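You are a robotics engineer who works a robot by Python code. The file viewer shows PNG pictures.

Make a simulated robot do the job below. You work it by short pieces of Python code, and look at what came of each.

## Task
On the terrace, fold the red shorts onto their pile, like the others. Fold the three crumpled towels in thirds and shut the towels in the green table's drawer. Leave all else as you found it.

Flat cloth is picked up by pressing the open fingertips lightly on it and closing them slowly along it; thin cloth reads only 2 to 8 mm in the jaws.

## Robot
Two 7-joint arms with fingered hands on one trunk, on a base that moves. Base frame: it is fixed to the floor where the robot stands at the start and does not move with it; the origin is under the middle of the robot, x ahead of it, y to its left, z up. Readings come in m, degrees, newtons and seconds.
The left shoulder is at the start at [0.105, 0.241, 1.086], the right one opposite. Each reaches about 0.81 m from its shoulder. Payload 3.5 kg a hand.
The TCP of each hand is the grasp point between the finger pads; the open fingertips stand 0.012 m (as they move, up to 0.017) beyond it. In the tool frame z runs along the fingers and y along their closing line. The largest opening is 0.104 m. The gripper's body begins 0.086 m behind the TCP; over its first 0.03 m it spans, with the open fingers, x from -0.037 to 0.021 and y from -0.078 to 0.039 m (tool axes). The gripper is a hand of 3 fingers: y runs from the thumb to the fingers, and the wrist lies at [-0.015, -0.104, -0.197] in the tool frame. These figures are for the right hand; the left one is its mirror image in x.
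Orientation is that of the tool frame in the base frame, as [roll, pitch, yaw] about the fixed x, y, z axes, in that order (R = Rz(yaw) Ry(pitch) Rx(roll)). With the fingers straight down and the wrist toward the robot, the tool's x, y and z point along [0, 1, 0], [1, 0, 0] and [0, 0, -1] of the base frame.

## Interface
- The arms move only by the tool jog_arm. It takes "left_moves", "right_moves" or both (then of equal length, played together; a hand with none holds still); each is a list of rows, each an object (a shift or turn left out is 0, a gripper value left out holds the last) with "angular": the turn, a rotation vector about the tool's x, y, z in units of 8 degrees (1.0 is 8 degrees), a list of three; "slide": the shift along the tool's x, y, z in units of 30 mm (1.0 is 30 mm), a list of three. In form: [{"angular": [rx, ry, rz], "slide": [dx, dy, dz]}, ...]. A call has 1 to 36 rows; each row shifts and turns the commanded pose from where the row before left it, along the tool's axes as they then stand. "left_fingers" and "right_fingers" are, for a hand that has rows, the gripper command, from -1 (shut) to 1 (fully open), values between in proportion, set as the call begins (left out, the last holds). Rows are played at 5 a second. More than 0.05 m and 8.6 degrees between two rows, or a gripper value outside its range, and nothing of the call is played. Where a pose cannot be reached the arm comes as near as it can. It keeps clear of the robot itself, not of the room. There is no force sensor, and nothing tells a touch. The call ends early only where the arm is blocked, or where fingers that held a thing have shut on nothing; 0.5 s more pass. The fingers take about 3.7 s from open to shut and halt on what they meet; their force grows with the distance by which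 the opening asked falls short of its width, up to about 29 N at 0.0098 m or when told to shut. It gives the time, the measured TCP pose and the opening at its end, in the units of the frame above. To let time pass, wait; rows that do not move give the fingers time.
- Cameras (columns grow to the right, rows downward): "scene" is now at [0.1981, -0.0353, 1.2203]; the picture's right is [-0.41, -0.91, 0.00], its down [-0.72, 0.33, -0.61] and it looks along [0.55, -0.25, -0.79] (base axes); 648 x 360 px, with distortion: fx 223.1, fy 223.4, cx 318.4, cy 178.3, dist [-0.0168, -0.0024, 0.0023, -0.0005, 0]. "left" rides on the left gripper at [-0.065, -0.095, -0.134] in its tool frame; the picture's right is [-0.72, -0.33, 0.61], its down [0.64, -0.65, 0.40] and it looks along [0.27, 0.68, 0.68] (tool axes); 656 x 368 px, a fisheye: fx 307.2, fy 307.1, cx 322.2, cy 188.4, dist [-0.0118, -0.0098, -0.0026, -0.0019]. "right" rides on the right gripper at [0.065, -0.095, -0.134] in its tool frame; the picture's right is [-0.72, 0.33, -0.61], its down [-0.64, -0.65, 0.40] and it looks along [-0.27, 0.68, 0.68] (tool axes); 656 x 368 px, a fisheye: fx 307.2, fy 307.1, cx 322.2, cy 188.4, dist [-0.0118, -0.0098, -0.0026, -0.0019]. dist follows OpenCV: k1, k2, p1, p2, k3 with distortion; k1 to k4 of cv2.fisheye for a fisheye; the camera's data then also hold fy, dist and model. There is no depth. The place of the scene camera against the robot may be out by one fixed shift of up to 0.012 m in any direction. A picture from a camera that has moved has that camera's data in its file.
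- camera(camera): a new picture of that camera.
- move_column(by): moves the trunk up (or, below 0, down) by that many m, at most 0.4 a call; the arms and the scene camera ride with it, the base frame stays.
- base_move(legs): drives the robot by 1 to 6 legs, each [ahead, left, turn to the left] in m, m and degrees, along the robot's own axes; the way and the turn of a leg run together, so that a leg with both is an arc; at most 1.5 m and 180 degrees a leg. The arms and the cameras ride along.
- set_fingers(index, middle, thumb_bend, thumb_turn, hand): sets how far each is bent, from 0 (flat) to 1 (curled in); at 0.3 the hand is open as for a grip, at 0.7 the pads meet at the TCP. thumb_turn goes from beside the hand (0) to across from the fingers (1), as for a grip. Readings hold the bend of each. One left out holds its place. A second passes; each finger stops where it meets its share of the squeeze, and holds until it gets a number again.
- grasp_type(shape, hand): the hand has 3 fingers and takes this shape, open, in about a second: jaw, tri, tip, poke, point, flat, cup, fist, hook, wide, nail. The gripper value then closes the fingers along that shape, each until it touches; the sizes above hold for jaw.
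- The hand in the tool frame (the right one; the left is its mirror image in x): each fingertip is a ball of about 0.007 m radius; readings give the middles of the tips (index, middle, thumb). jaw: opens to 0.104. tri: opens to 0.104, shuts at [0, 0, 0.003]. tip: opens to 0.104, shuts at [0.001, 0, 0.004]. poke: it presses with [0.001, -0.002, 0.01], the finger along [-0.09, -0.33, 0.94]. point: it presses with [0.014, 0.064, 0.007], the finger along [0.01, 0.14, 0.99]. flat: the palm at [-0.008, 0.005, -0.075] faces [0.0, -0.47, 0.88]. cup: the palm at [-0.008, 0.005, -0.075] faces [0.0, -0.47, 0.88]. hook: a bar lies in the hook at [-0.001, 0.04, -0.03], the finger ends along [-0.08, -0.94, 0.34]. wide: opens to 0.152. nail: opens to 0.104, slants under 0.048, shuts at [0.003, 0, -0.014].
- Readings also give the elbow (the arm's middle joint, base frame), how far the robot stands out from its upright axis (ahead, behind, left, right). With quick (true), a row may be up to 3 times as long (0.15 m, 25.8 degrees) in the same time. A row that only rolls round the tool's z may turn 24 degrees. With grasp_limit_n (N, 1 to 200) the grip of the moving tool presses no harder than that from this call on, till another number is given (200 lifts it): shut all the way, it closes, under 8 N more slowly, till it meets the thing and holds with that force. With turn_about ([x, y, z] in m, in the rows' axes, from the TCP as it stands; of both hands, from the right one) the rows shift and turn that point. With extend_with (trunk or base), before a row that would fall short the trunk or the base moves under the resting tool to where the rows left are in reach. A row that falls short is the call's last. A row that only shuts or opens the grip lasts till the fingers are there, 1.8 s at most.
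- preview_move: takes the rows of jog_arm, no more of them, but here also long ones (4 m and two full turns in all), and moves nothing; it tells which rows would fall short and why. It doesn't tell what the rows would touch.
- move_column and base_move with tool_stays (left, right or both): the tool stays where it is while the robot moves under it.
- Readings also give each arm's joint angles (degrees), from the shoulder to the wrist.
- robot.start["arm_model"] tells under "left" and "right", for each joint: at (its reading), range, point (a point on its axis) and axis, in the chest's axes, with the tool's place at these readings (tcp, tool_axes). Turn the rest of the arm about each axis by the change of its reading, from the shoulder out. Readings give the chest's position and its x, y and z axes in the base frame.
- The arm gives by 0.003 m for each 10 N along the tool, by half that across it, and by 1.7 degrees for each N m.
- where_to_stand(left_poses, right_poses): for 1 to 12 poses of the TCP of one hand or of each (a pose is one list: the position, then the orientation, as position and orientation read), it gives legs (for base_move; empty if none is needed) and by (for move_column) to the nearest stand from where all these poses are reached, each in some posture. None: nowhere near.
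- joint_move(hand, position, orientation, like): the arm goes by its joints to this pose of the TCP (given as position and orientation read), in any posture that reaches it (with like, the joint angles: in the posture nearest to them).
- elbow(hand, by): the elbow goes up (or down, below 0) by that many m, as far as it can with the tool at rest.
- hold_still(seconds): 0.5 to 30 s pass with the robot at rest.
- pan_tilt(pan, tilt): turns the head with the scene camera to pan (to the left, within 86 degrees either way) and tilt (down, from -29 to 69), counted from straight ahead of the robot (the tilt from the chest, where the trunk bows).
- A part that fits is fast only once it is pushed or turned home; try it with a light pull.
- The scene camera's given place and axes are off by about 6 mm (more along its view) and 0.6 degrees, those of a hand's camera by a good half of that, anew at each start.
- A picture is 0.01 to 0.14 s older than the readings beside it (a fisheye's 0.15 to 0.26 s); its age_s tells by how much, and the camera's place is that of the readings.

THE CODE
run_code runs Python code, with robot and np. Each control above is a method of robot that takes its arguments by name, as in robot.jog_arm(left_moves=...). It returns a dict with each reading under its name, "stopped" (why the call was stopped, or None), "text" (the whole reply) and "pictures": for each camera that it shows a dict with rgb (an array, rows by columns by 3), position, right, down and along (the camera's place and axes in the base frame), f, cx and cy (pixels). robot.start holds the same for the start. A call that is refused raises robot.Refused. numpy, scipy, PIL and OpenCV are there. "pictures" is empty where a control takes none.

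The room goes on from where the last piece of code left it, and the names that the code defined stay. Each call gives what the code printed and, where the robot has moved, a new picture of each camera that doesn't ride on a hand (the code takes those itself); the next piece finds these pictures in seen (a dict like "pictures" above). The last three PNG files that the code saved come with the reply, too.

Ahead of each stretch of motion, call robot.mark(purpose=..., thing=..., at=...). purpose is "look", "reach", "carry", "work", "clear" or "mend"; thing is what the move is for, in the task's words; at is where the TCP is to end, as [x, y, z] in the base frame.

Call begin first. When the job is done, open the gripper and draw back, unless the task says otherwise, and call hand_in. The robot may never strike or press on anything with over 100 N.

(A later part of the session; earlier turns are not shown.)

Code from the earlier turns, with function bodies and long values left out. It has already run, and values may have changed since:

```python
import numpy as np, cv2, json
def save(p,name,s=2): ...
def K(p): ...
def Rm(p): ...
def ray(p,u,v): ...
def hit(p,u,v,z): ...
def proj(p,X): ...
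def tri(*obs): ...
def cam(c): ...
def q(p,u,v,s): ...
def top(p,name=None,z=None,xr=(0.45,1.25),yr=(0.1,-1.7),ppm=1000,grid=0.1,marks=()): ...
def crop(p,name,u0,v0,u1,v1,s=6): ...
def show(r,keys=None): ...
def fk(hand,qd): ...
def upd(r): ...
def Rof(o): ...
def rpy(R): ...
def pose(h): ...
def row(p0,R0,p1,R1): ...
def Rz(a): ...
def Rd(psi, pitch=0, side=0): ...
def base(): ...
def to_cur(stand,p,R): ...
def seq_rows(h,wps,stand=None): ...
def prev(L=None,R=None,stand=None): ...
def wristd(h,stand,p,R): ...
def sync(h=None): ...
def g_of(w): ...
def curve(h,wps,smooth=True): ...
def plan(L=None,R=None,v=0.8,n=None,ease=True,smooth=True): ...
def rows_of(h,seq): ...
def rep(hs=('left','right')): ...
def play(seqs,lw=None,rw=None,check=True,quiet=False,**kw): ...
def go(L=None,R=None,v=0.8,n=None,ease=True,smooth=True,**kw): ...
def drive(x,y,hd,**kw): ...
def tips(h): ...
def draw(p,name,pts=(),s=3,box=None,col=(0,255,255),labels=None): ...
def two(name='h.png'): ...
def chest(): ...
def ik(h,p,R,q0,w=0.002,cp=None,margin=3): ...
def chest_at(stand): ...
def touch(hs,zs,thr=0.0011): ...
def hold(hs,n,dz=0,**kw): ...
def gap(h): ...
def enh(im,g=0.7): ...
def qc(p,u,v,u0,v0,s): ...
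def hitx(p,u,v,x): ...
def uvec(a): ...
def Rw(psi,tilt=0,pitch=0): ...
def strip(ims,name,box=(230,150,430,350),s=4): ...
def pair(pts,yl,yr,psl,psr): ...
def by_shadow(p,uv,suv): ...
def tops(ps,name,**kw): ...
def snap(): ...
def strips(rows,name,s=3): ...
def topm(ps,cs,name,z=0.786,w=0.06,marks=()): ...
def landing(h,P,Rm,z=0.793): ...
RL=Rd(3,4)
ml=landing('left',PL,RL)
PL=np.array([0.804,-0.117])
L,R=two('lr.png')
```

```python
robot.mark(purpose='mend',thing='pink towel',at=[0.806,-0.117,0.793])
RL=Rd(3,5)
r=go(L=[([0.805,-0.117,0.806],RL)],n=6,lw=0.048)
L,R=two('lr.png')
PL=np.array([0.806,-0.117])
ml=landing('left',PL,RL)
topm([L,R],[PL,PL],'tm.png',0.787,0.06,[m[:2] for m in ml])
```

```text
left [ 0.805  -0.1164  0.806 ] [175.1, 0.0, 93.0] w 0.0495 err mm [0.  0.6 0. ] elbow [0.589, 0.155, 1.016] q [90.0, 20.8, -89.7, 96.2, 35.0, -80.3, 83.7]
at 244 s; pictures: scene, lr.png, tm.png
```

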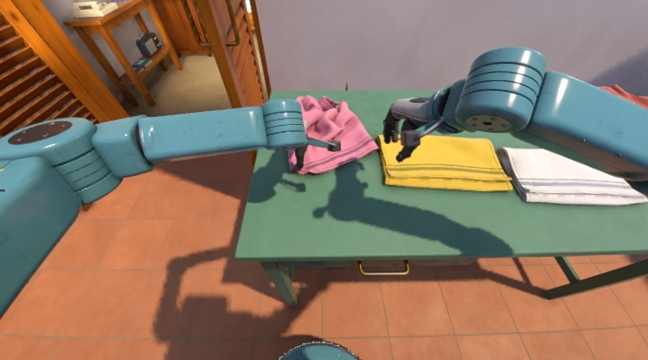

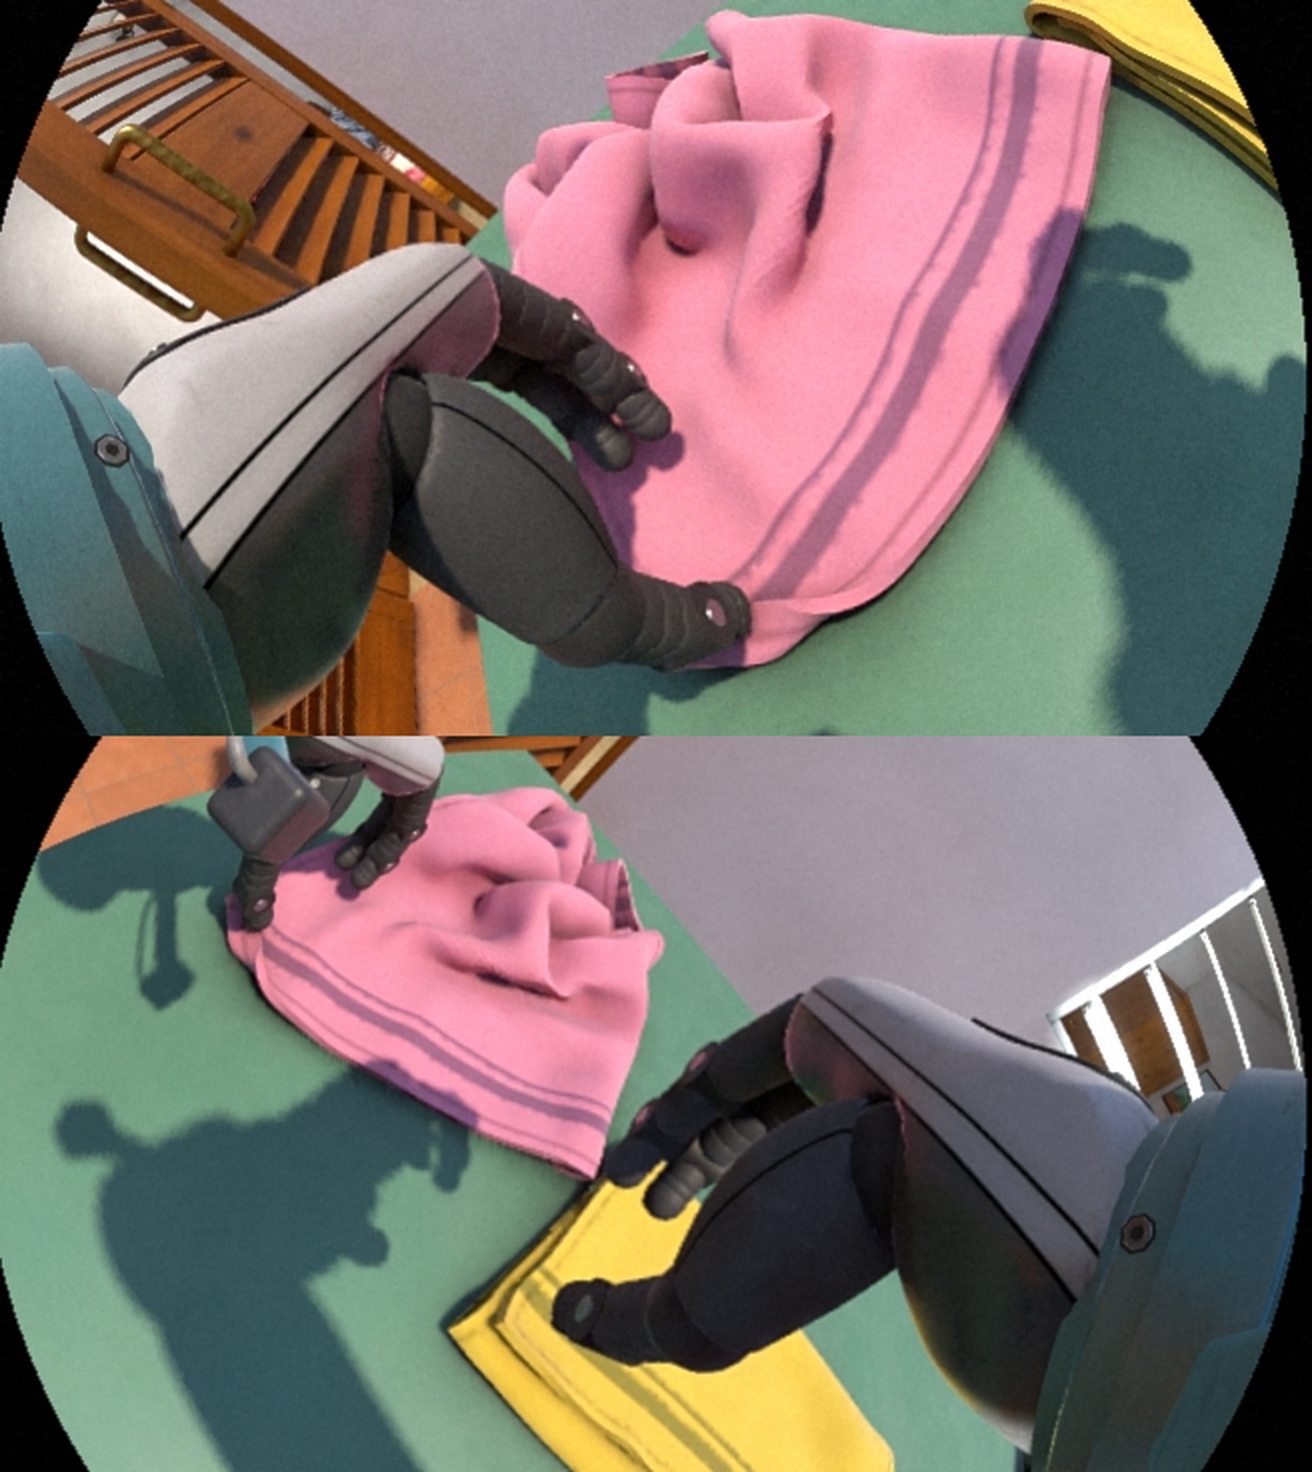

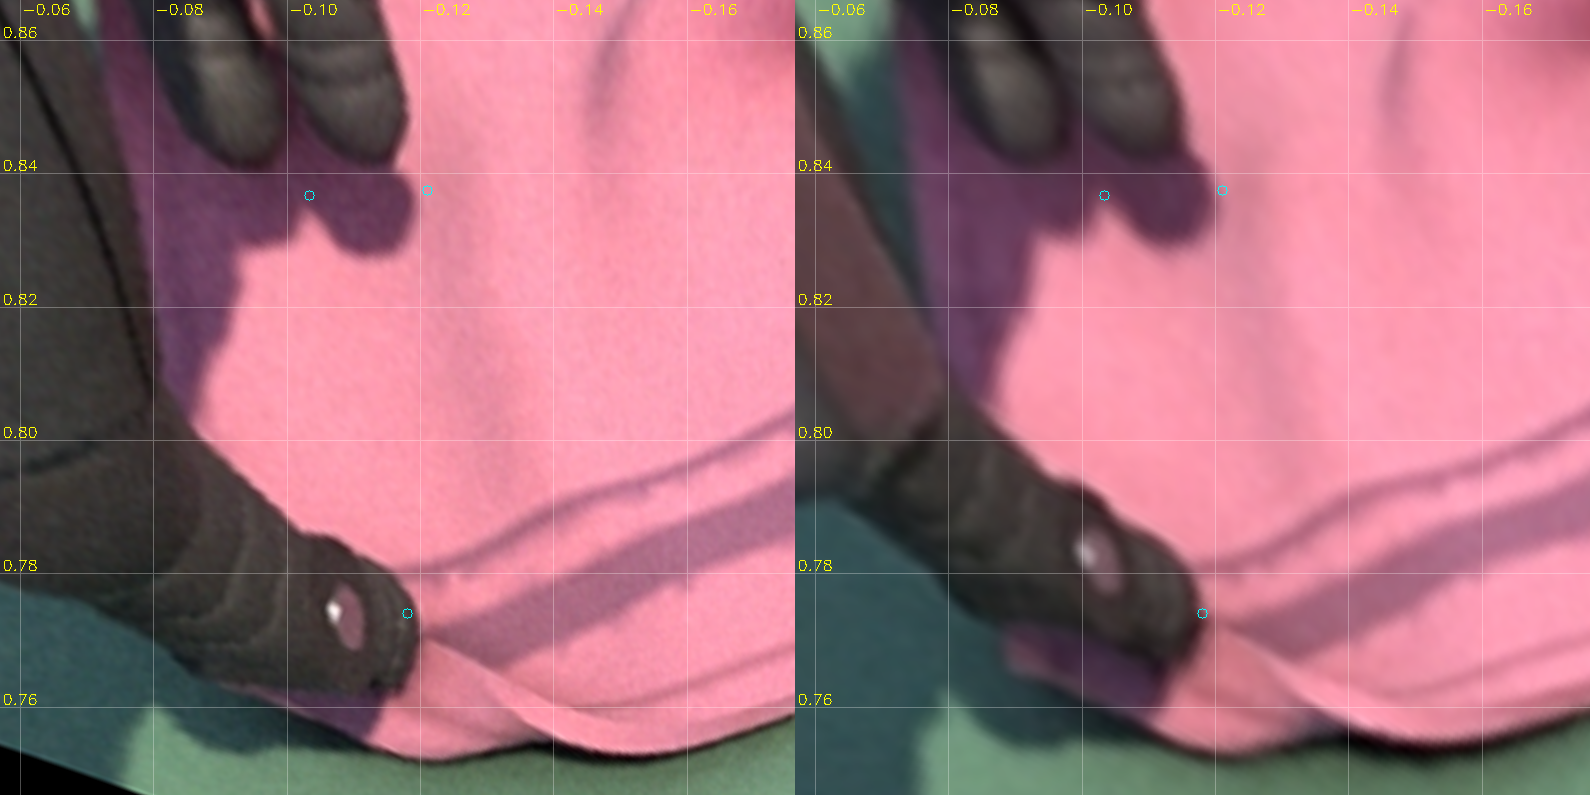

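```python
RL=Rd(8,5)
r=go(L=[([0.803,-0.116,0.82],Rd(4,5)),([0.775,-0.107,0.822],RL)],v=0.4)
L,R=two('lr.png')
PL=np.array([0.775,-0.107])
ml=landing('left',PL,RL)
topm([L,R],[PL,PL],'tm.png',0.787,0.06,[m[:2] for m in ml])
```

```text
left [ 0.7744 -0.1063  0.8221] [174.9, 0.1, 97.9] w 0.0491 err mm [-0.6  0.7  0.1] elbow [0.587, 0.164, 1.023] q [91.3, 22.7, -89.8, 104.9, 35.5, -89.0, 91.3]
at 246 s; pictures: scene, lr.png, tm.png
```

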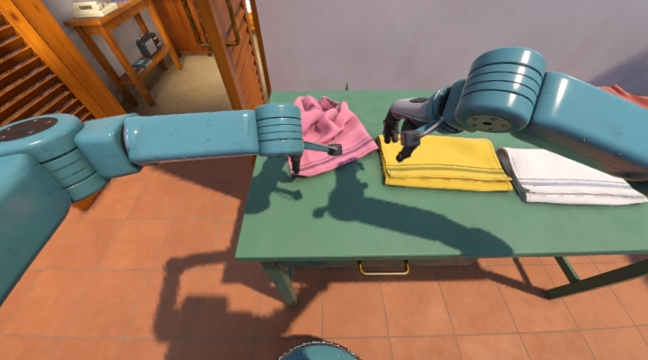

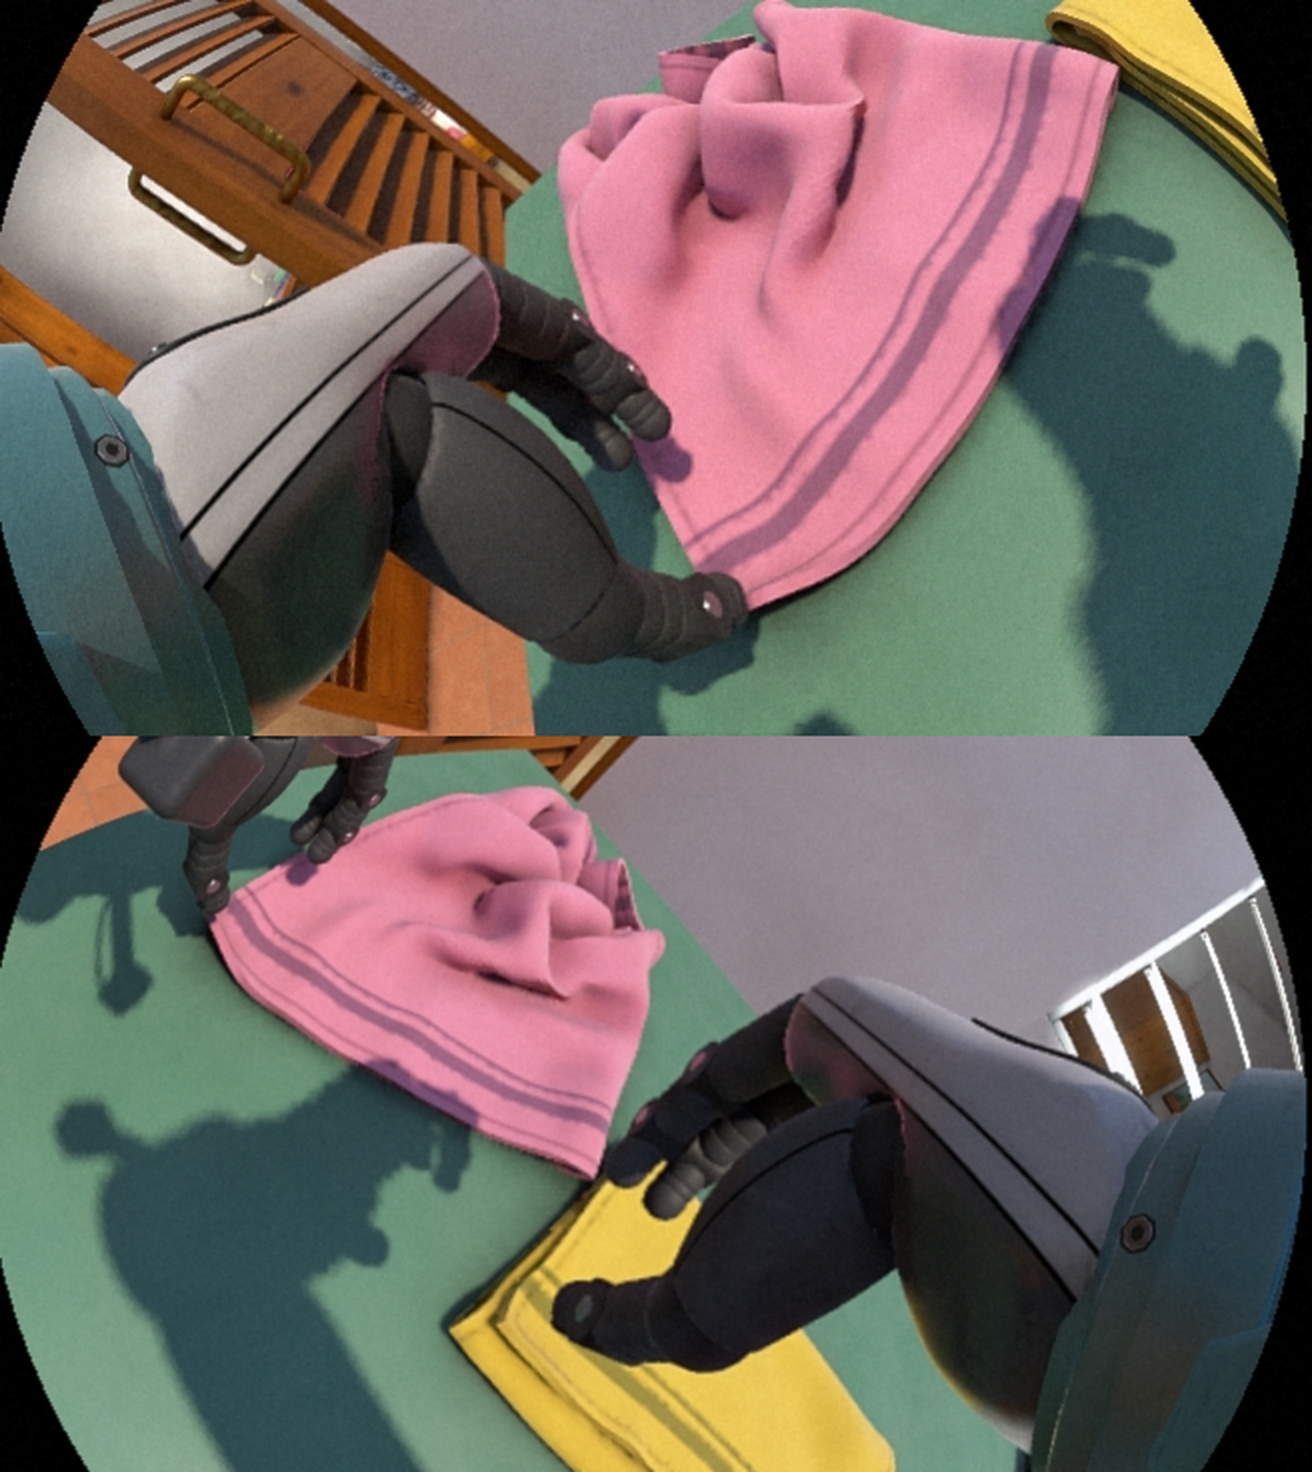

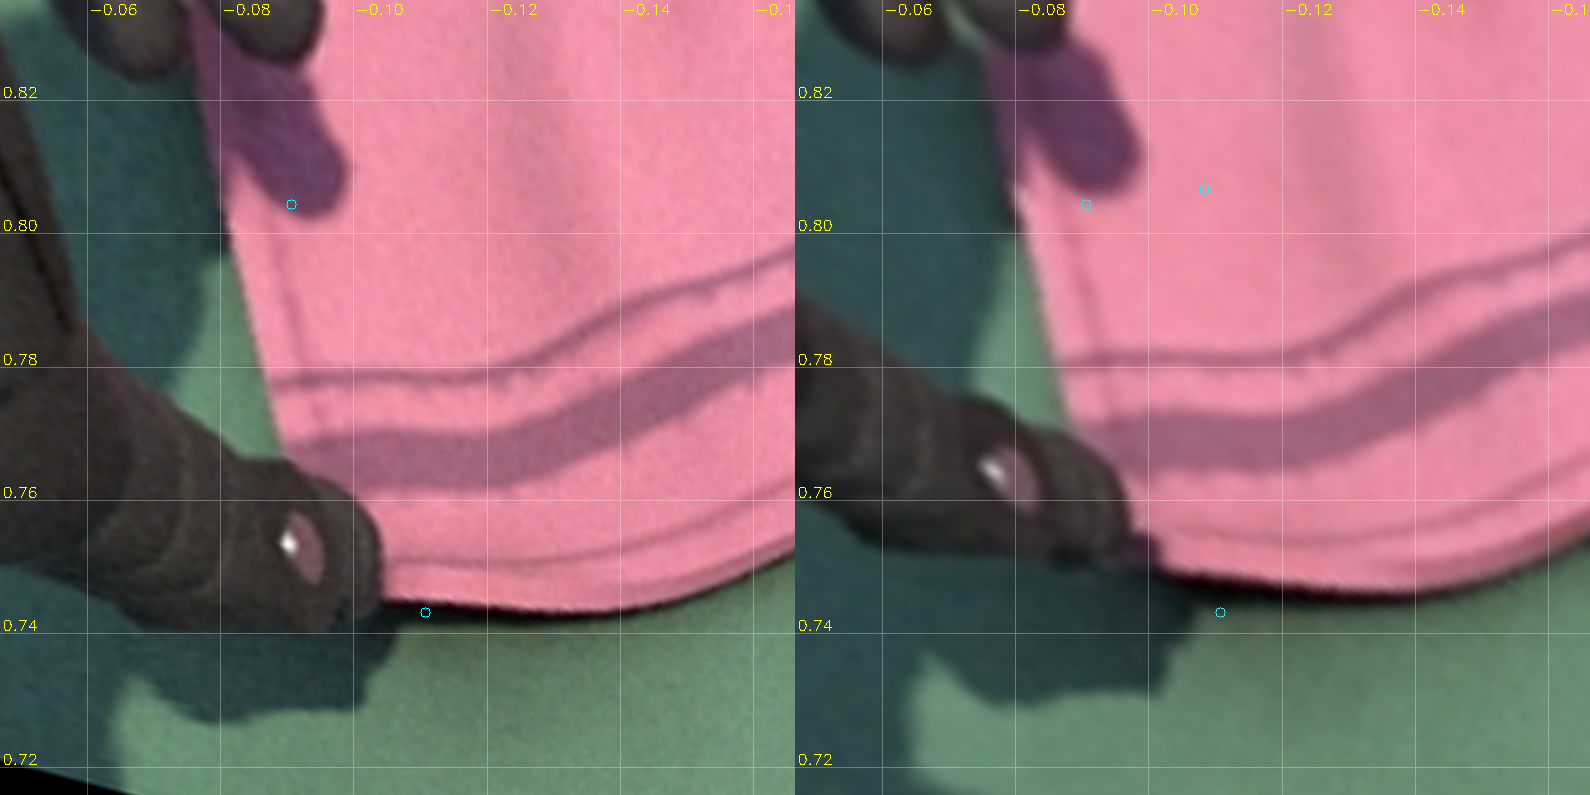

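```python
PL=np.array([0.758,-0.110]); RL=Rd(6,5)
r=go(L=[([0.759,-0.110,0.815],RL),([PL[0],PL[1],0.7935],RL)],v=0.35)
L,R=two('lr0.png')
r=hold(('left',),5,dz=-0.001,lw=0.022)
print(gap('left'),tips('left'))
L,R=two('lr.png')
```

```text
left [ 0.7574 -0.109   0.7948] [175.0, 0.2, 96.1] w 0.0488 err mm [-0.6  1.   1.3] elbow [0.582, 0.167, 1.005] q [87.9, 23.3, -91.6, 107.2, 31.6, -88.0, 92.8]
left [ 0.7573 -0.109   0.7929] [174.9, 0.1, 96.1] w 0.0145 err mm [-0.7  1.   0.4] elbow [0.582, 0.167, 1.004] q [87.7, 23.3, -91.8, 107.2, 31.3, -88.0, 92.9]
0.018 [[ 0.76736415 -0.11305622  0.79135401]
 [ 0.76674112 -0.09693291  0.79031916]
 [ 0.74939831 -0.11115276  0.79238143]]
at 249 s; pictures: scene, lr0.png, lr.png
```

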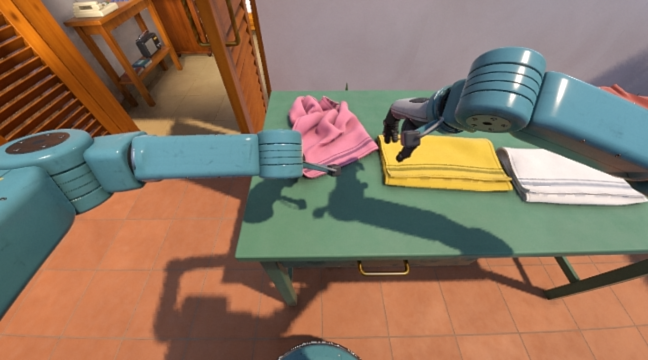

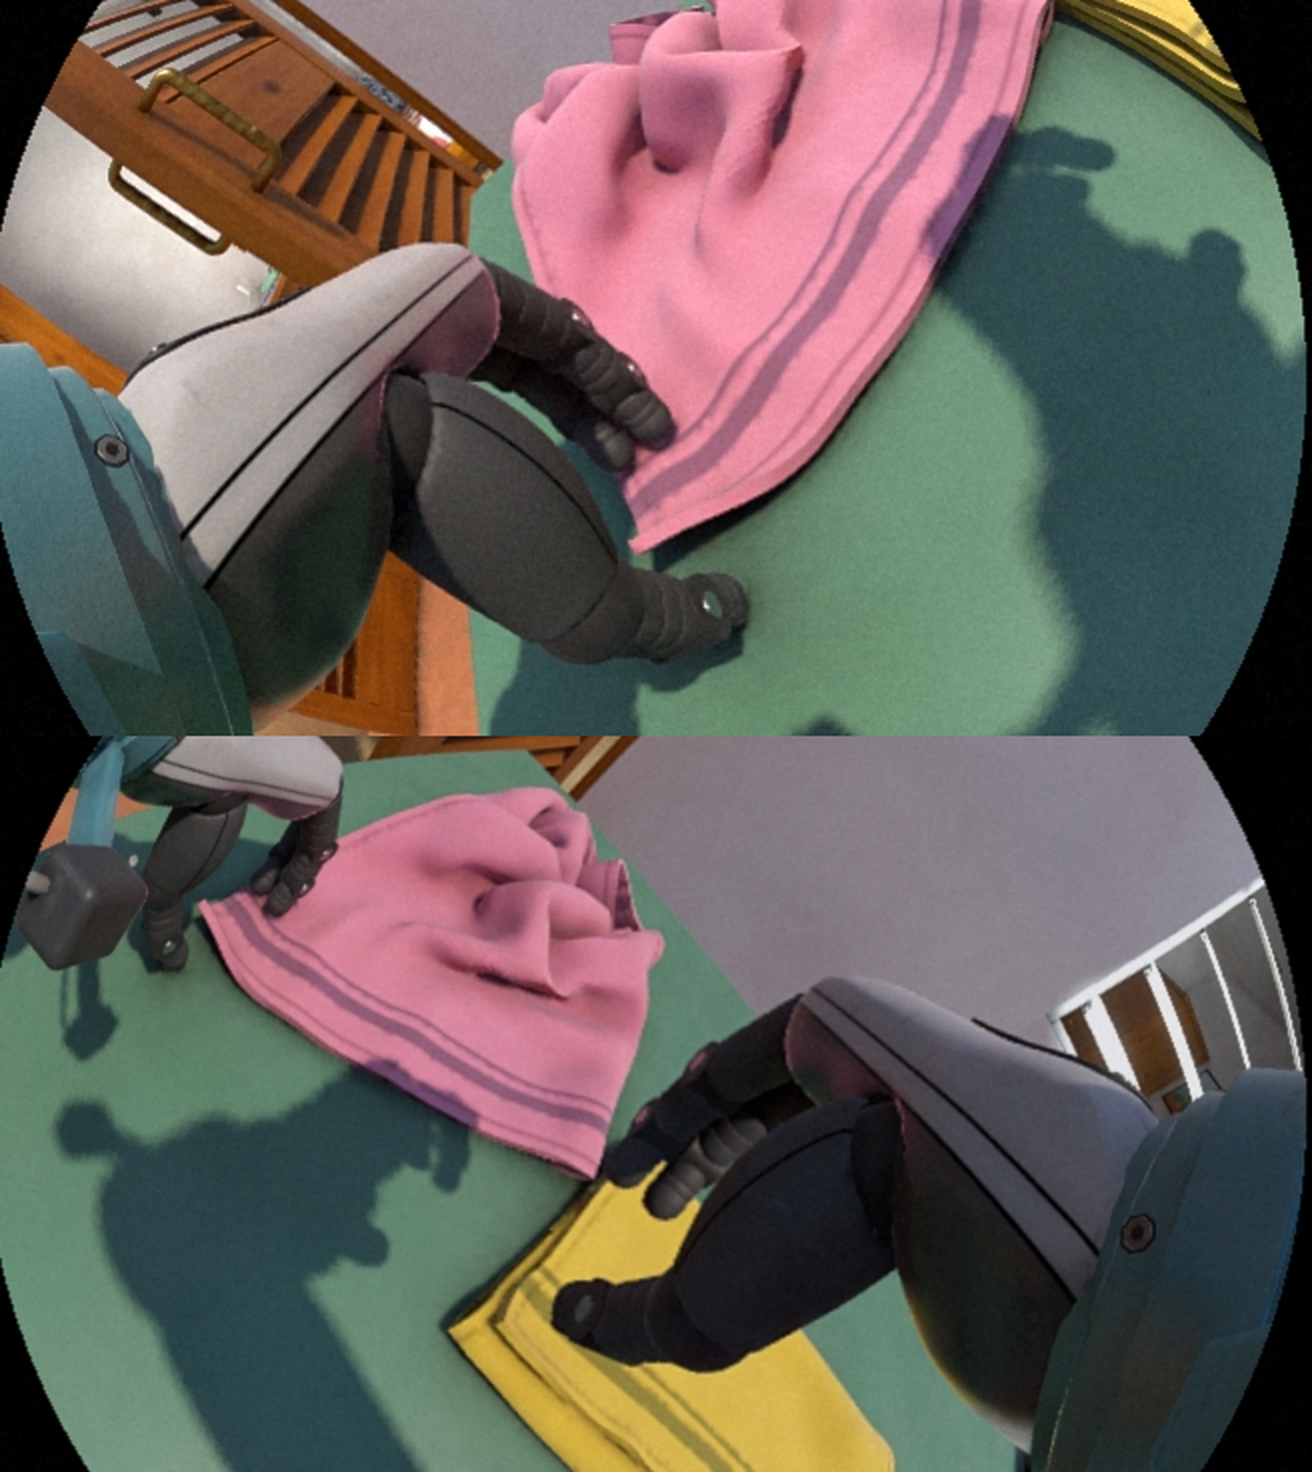

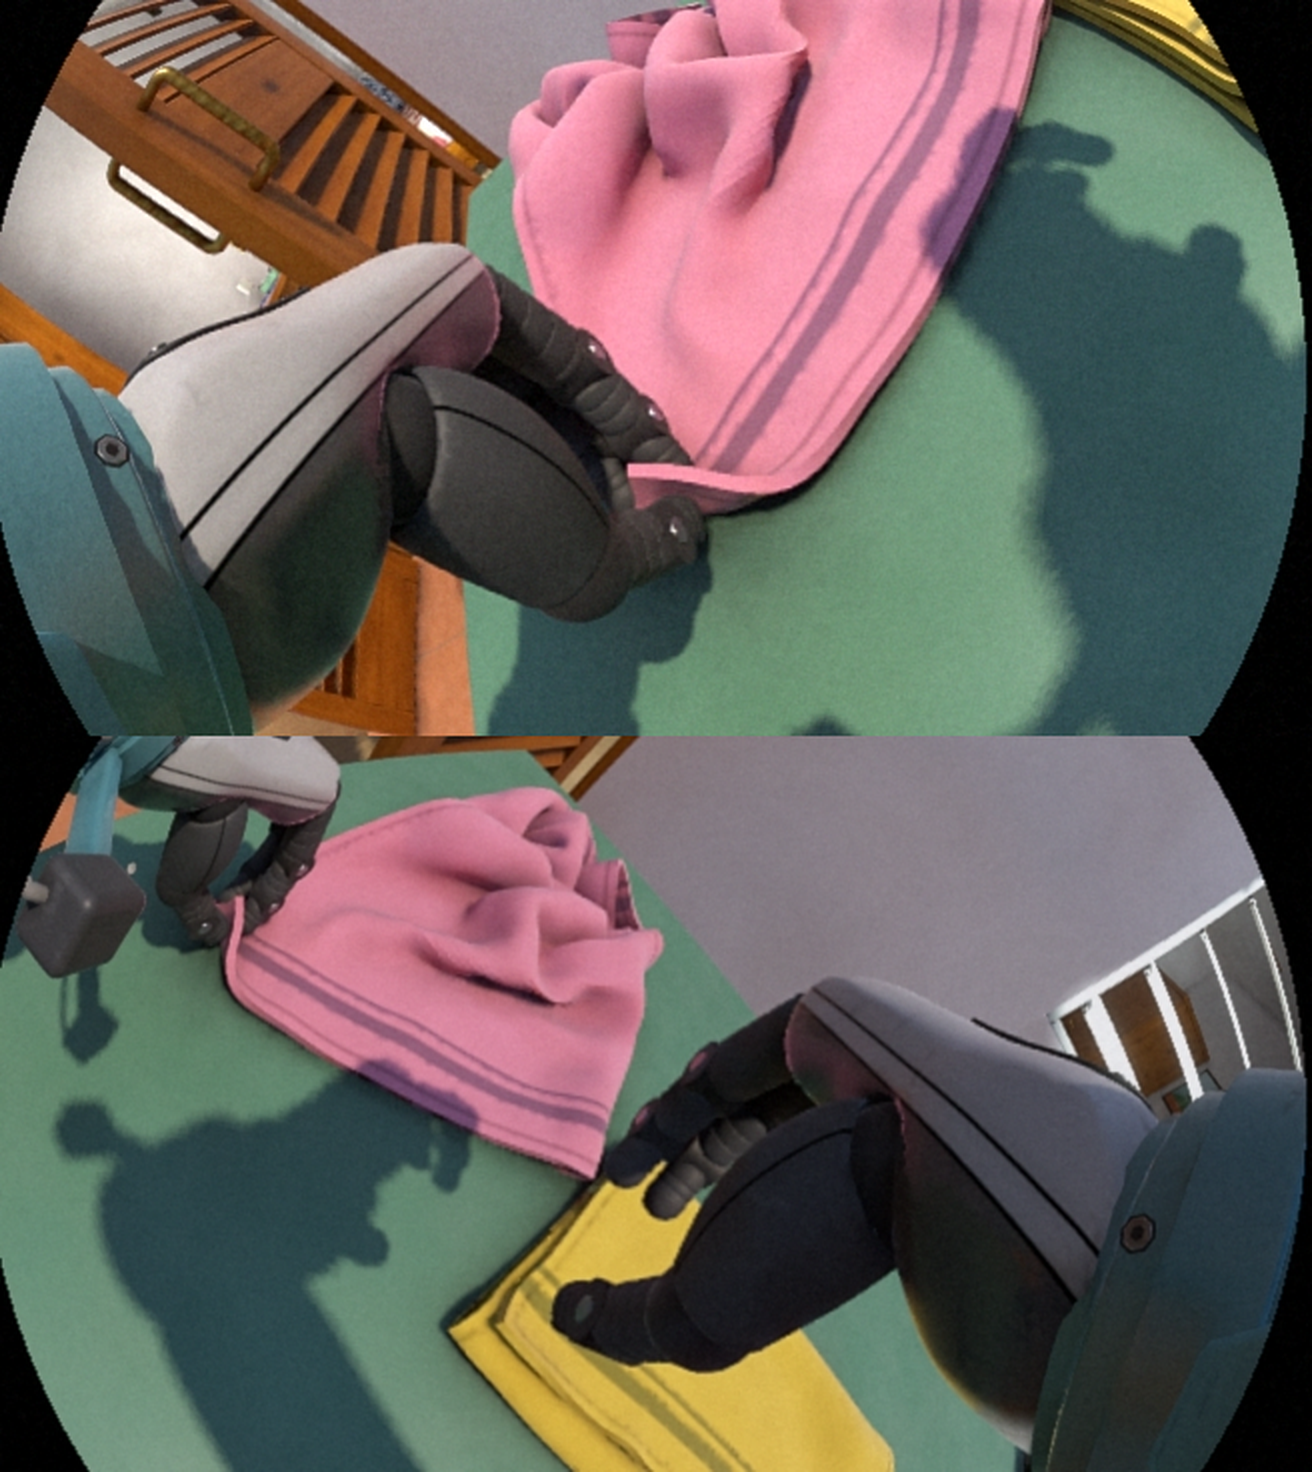

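```python
r=hold(('left',),3,dz=-0.0003,lw=0)
g=gap('left'); print(g)
if g>0.008:
    robot.mark(purpose='work',thing='pink towel',at=[0.72,-0.01,0.85])
    r=go(L=[([0.755,-0.10,0.825],Rd(8,5)),([0.74,-0.055,0.865],Rd(14,5)),([0.725,-0.01,0.865],Rd(18,5))],v=0.5)
    print(gap('left'))
L,R=two('lr.png')
S=cam('scene'); save(S,'s.png',2)
```

```text
left [ 0.7575 -0.1087  0.7934] [174.8, 0.1, 96.1] w 0.0015 err mm [-0.5  1.3  1.2] elbow [0.582, 0.167, 1.005] q [87.7, 23.3, -91.8, 107.2, 31.3, -88.0, 92.9]
0.0142
left [ 0.7247 -0.0092  0.8646] [175.1, -0.2, 107.7] w 0.0 err mm [-0.3  0.8 -0.4] elbow [0.553, 0.242, 1.043] q [93.4, 39.1, -85.6, 124.7, 40.7, -100.8, 97.6]
0.0138
at 252 s; pictures: scene, lr.png, s.png
```

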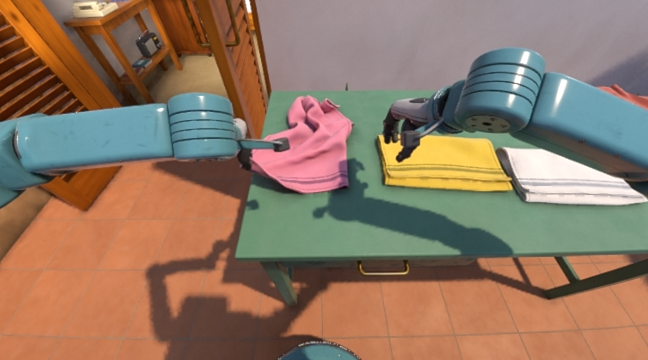

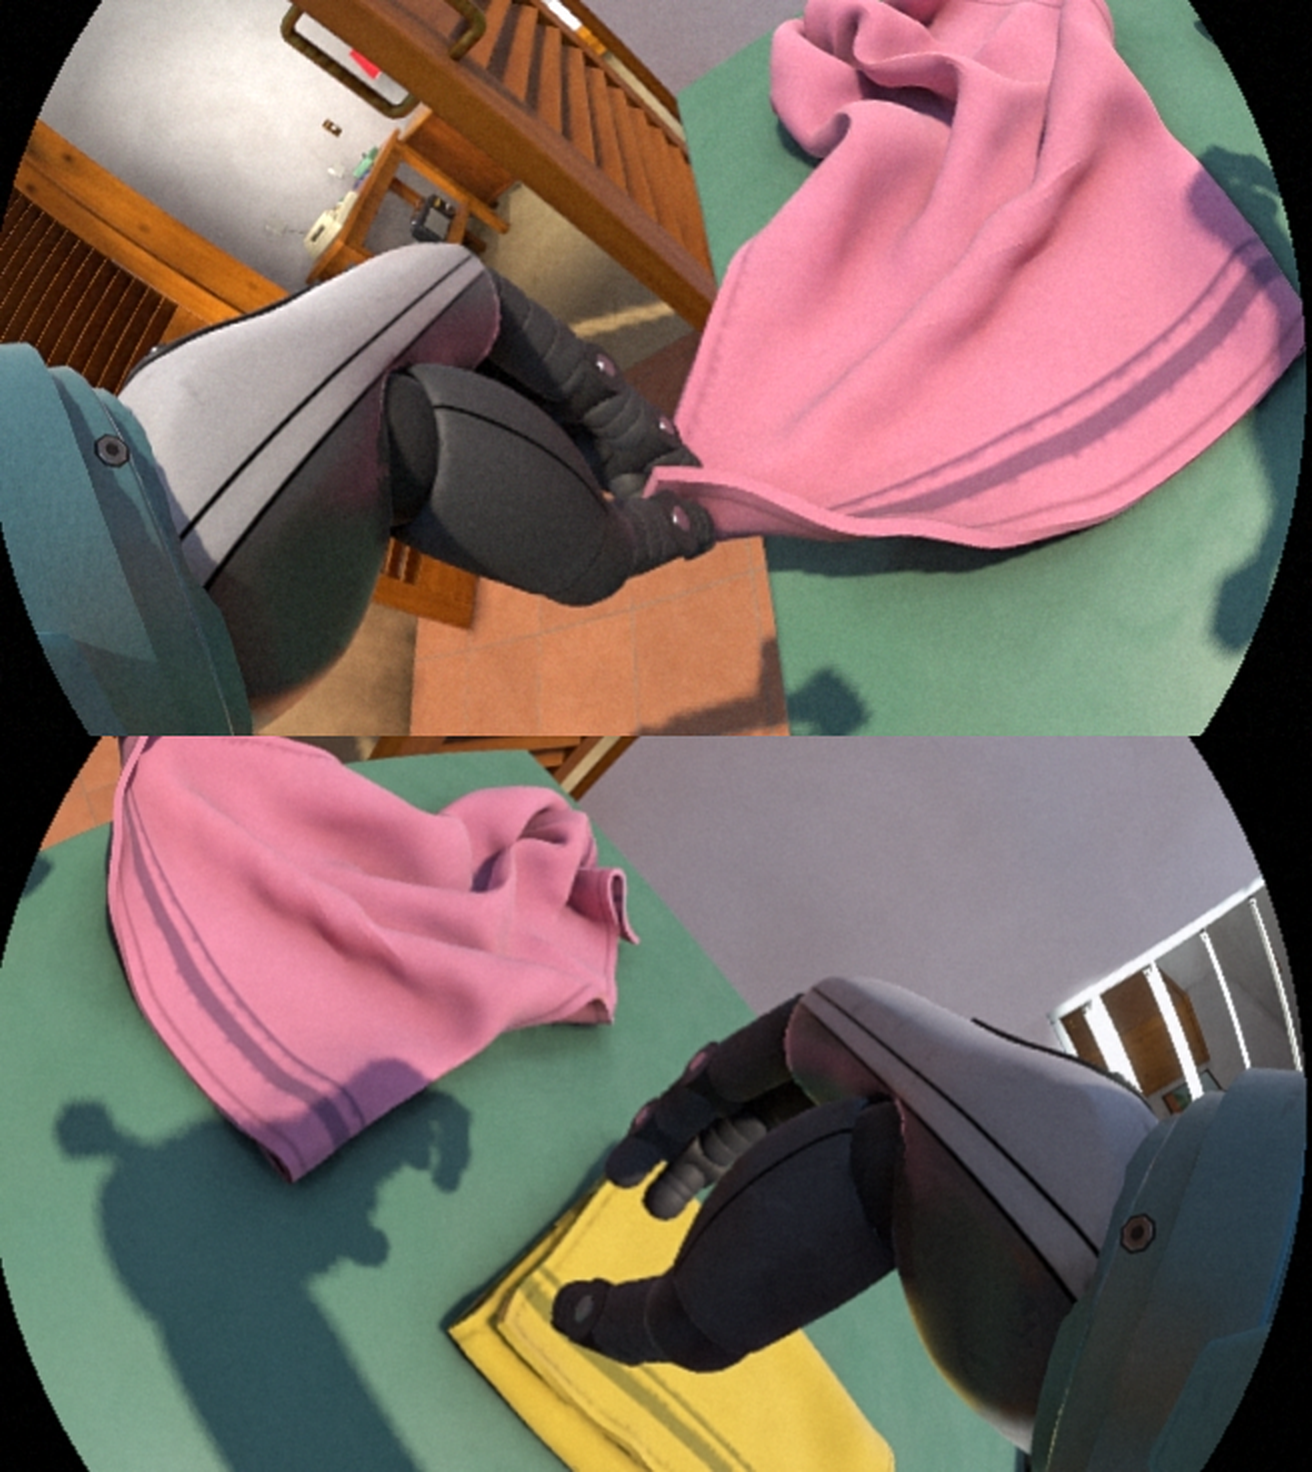

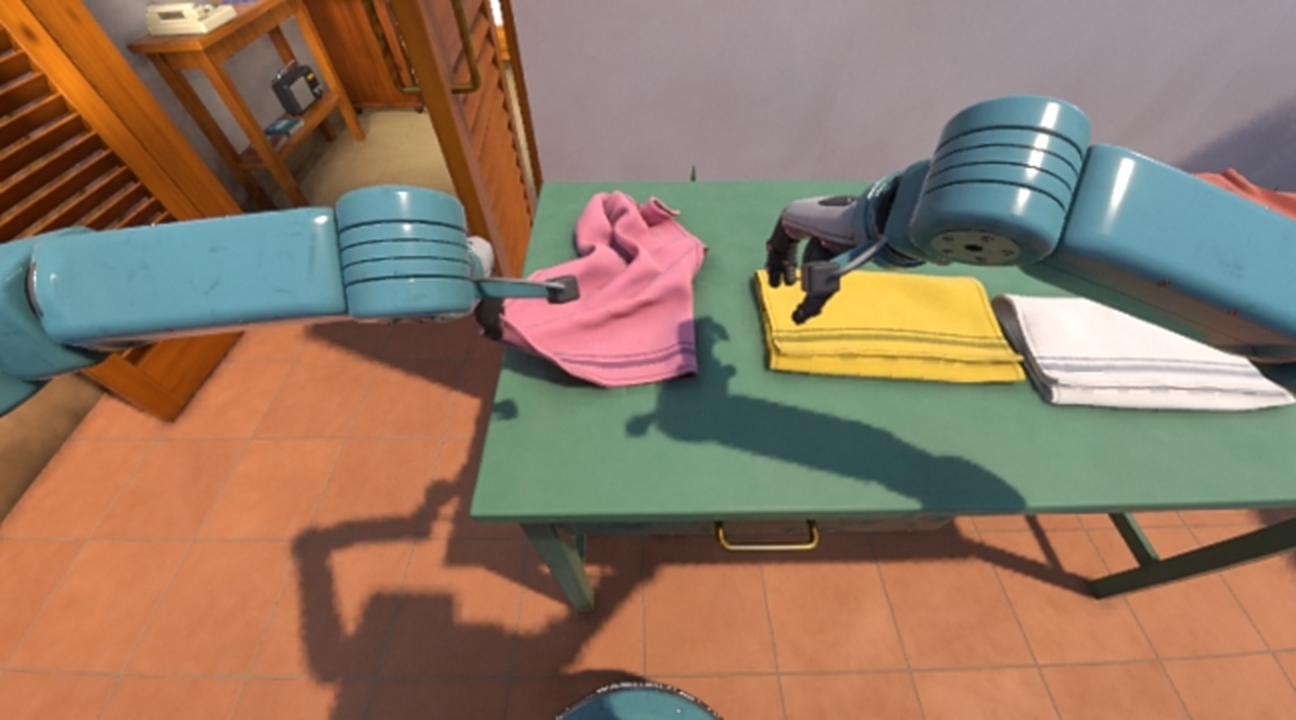

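```python
robot.mark(purpose='work',thing='pink towel',at=[0.74,-0.11,1.11])
r=go(L=[([0.728,-0.035,0.96],Rw(14,10)),([0.74,-0.11,1.11],Rw(6,22))],v=0.7)
print(gap('left'))
L,R=two('lr.png')
S=cam('scene'); save(S,'s.png',2)
```

```text
left [ 0.7394 -0.1097  1.1104] [158.0, 2.3, 95.7] w 0.0 err mm [-0.6  0.3  0.4] elbow [0.568, 0.17, 1.202] q [127.0, 23.7, -79.8, 115.0, 57.9, -102.2, 90.9]
0.014
at 256 s; pictures: scene, lr.png, s.png
```

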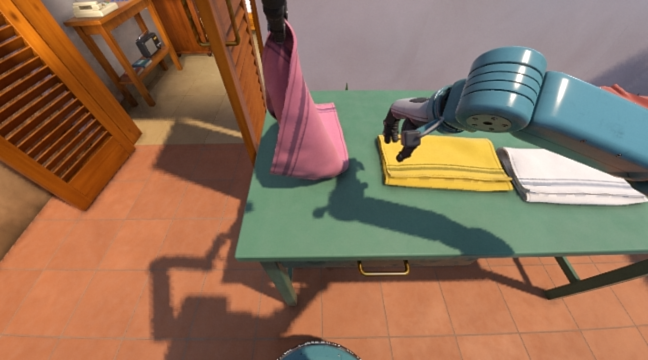

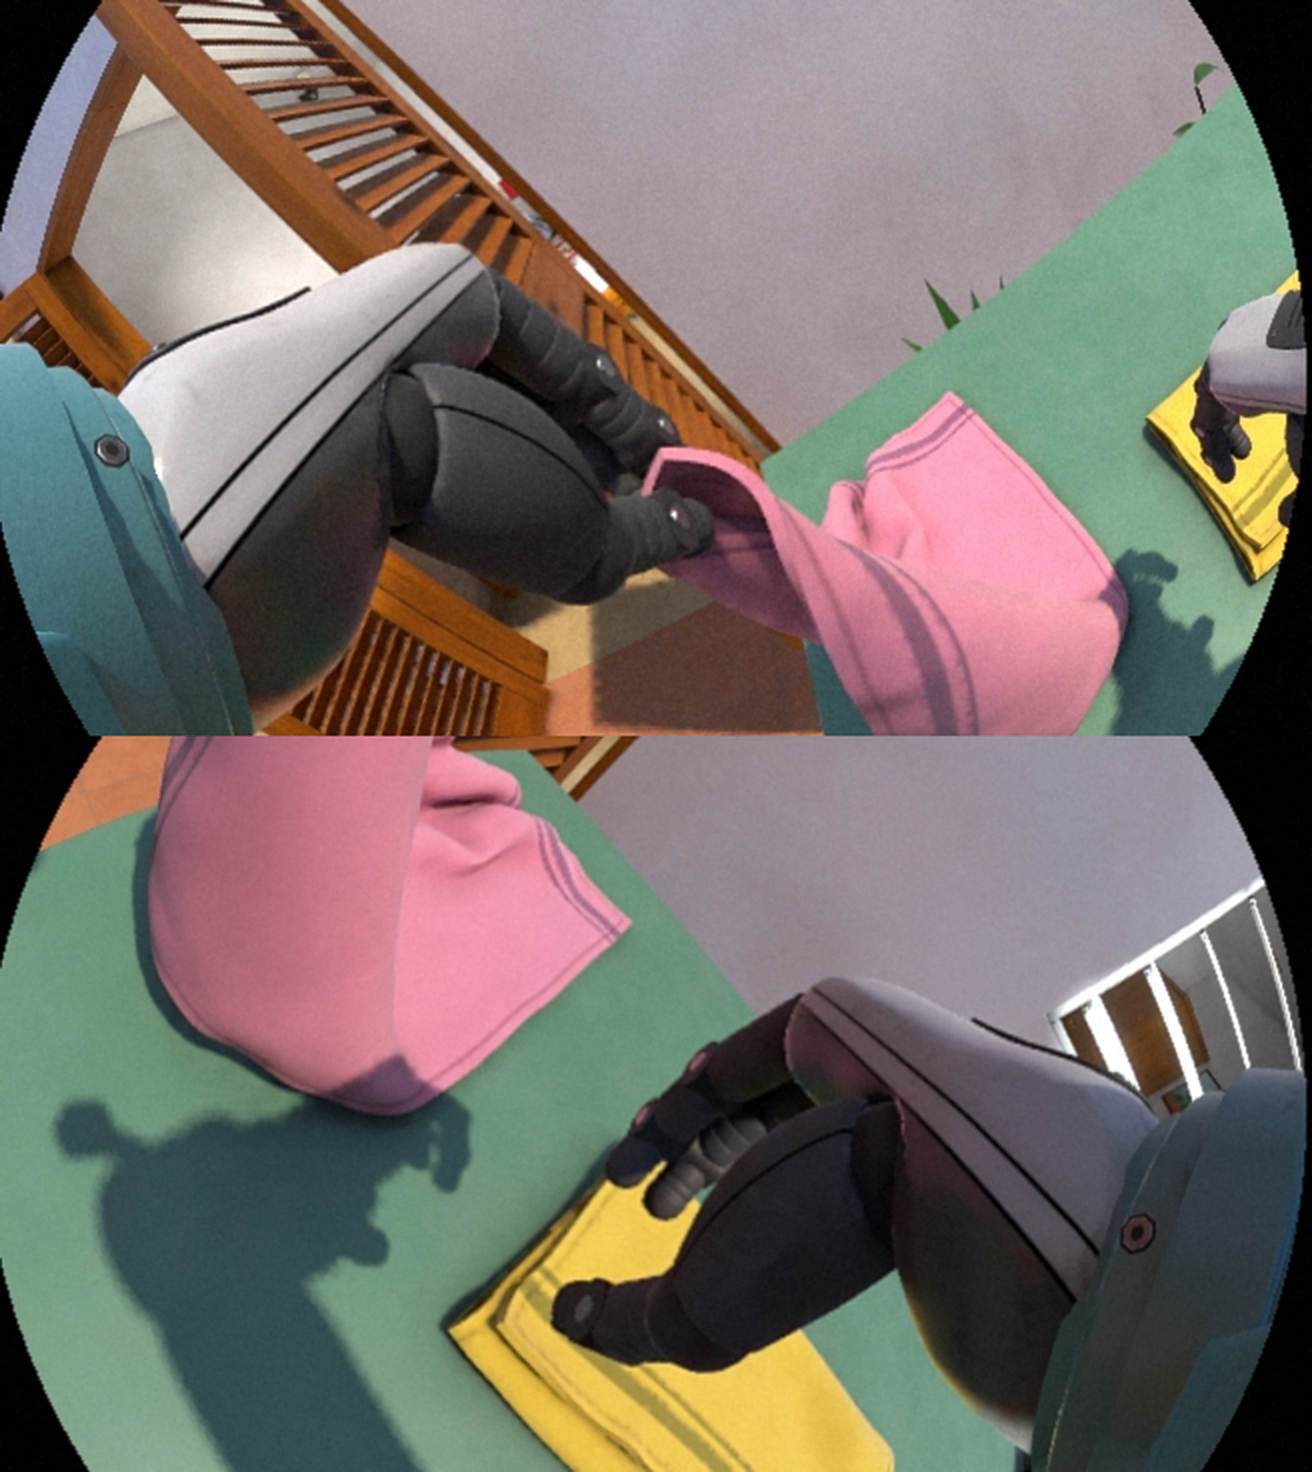

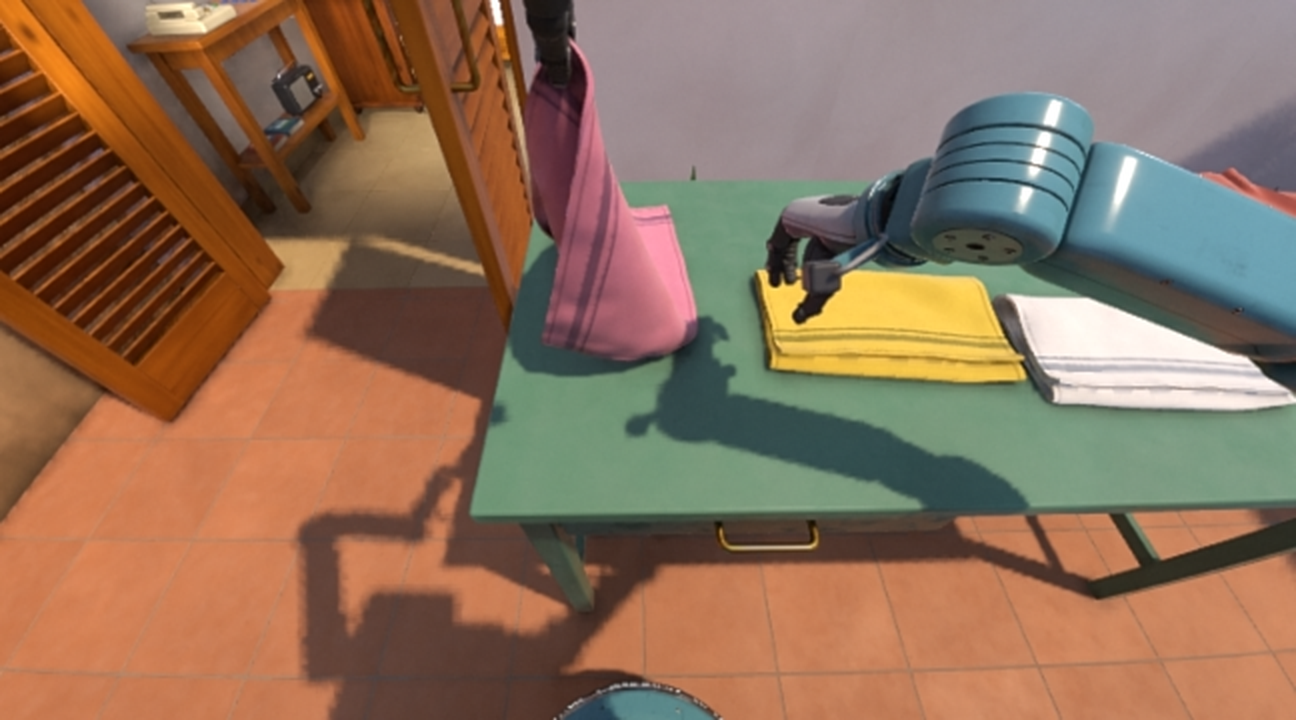

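```python
robot.mark(purpose='work',thing='pink towel',at=[0.635,-0.13,1.10])
Lp=[([0.69,-0.125,1.108],Rd(22,10)),([0.635,-0.13,1.10],Rd(38,4))]
print(prev(Lp,None))
r=go(L=Lp,v=0.5)
print(gap('left'))
L,R=two('lr.png')
S=cam('scene'); save(S,'s.png',2)
```

```text
every row is in reach
left [ 0.6346 -0.1284  1.1003] [175.7, 0.1, 128.0] w 0.0 err mm [-0.4  1.6  0.3] elbow [0.505, 0.088, 1.312] q [153.1, 8.0, -97.2, 103.7, 104.6, -105.7, 124.6]
0.0136
at 259 s; pictures: scene, lr.png, s.png
```

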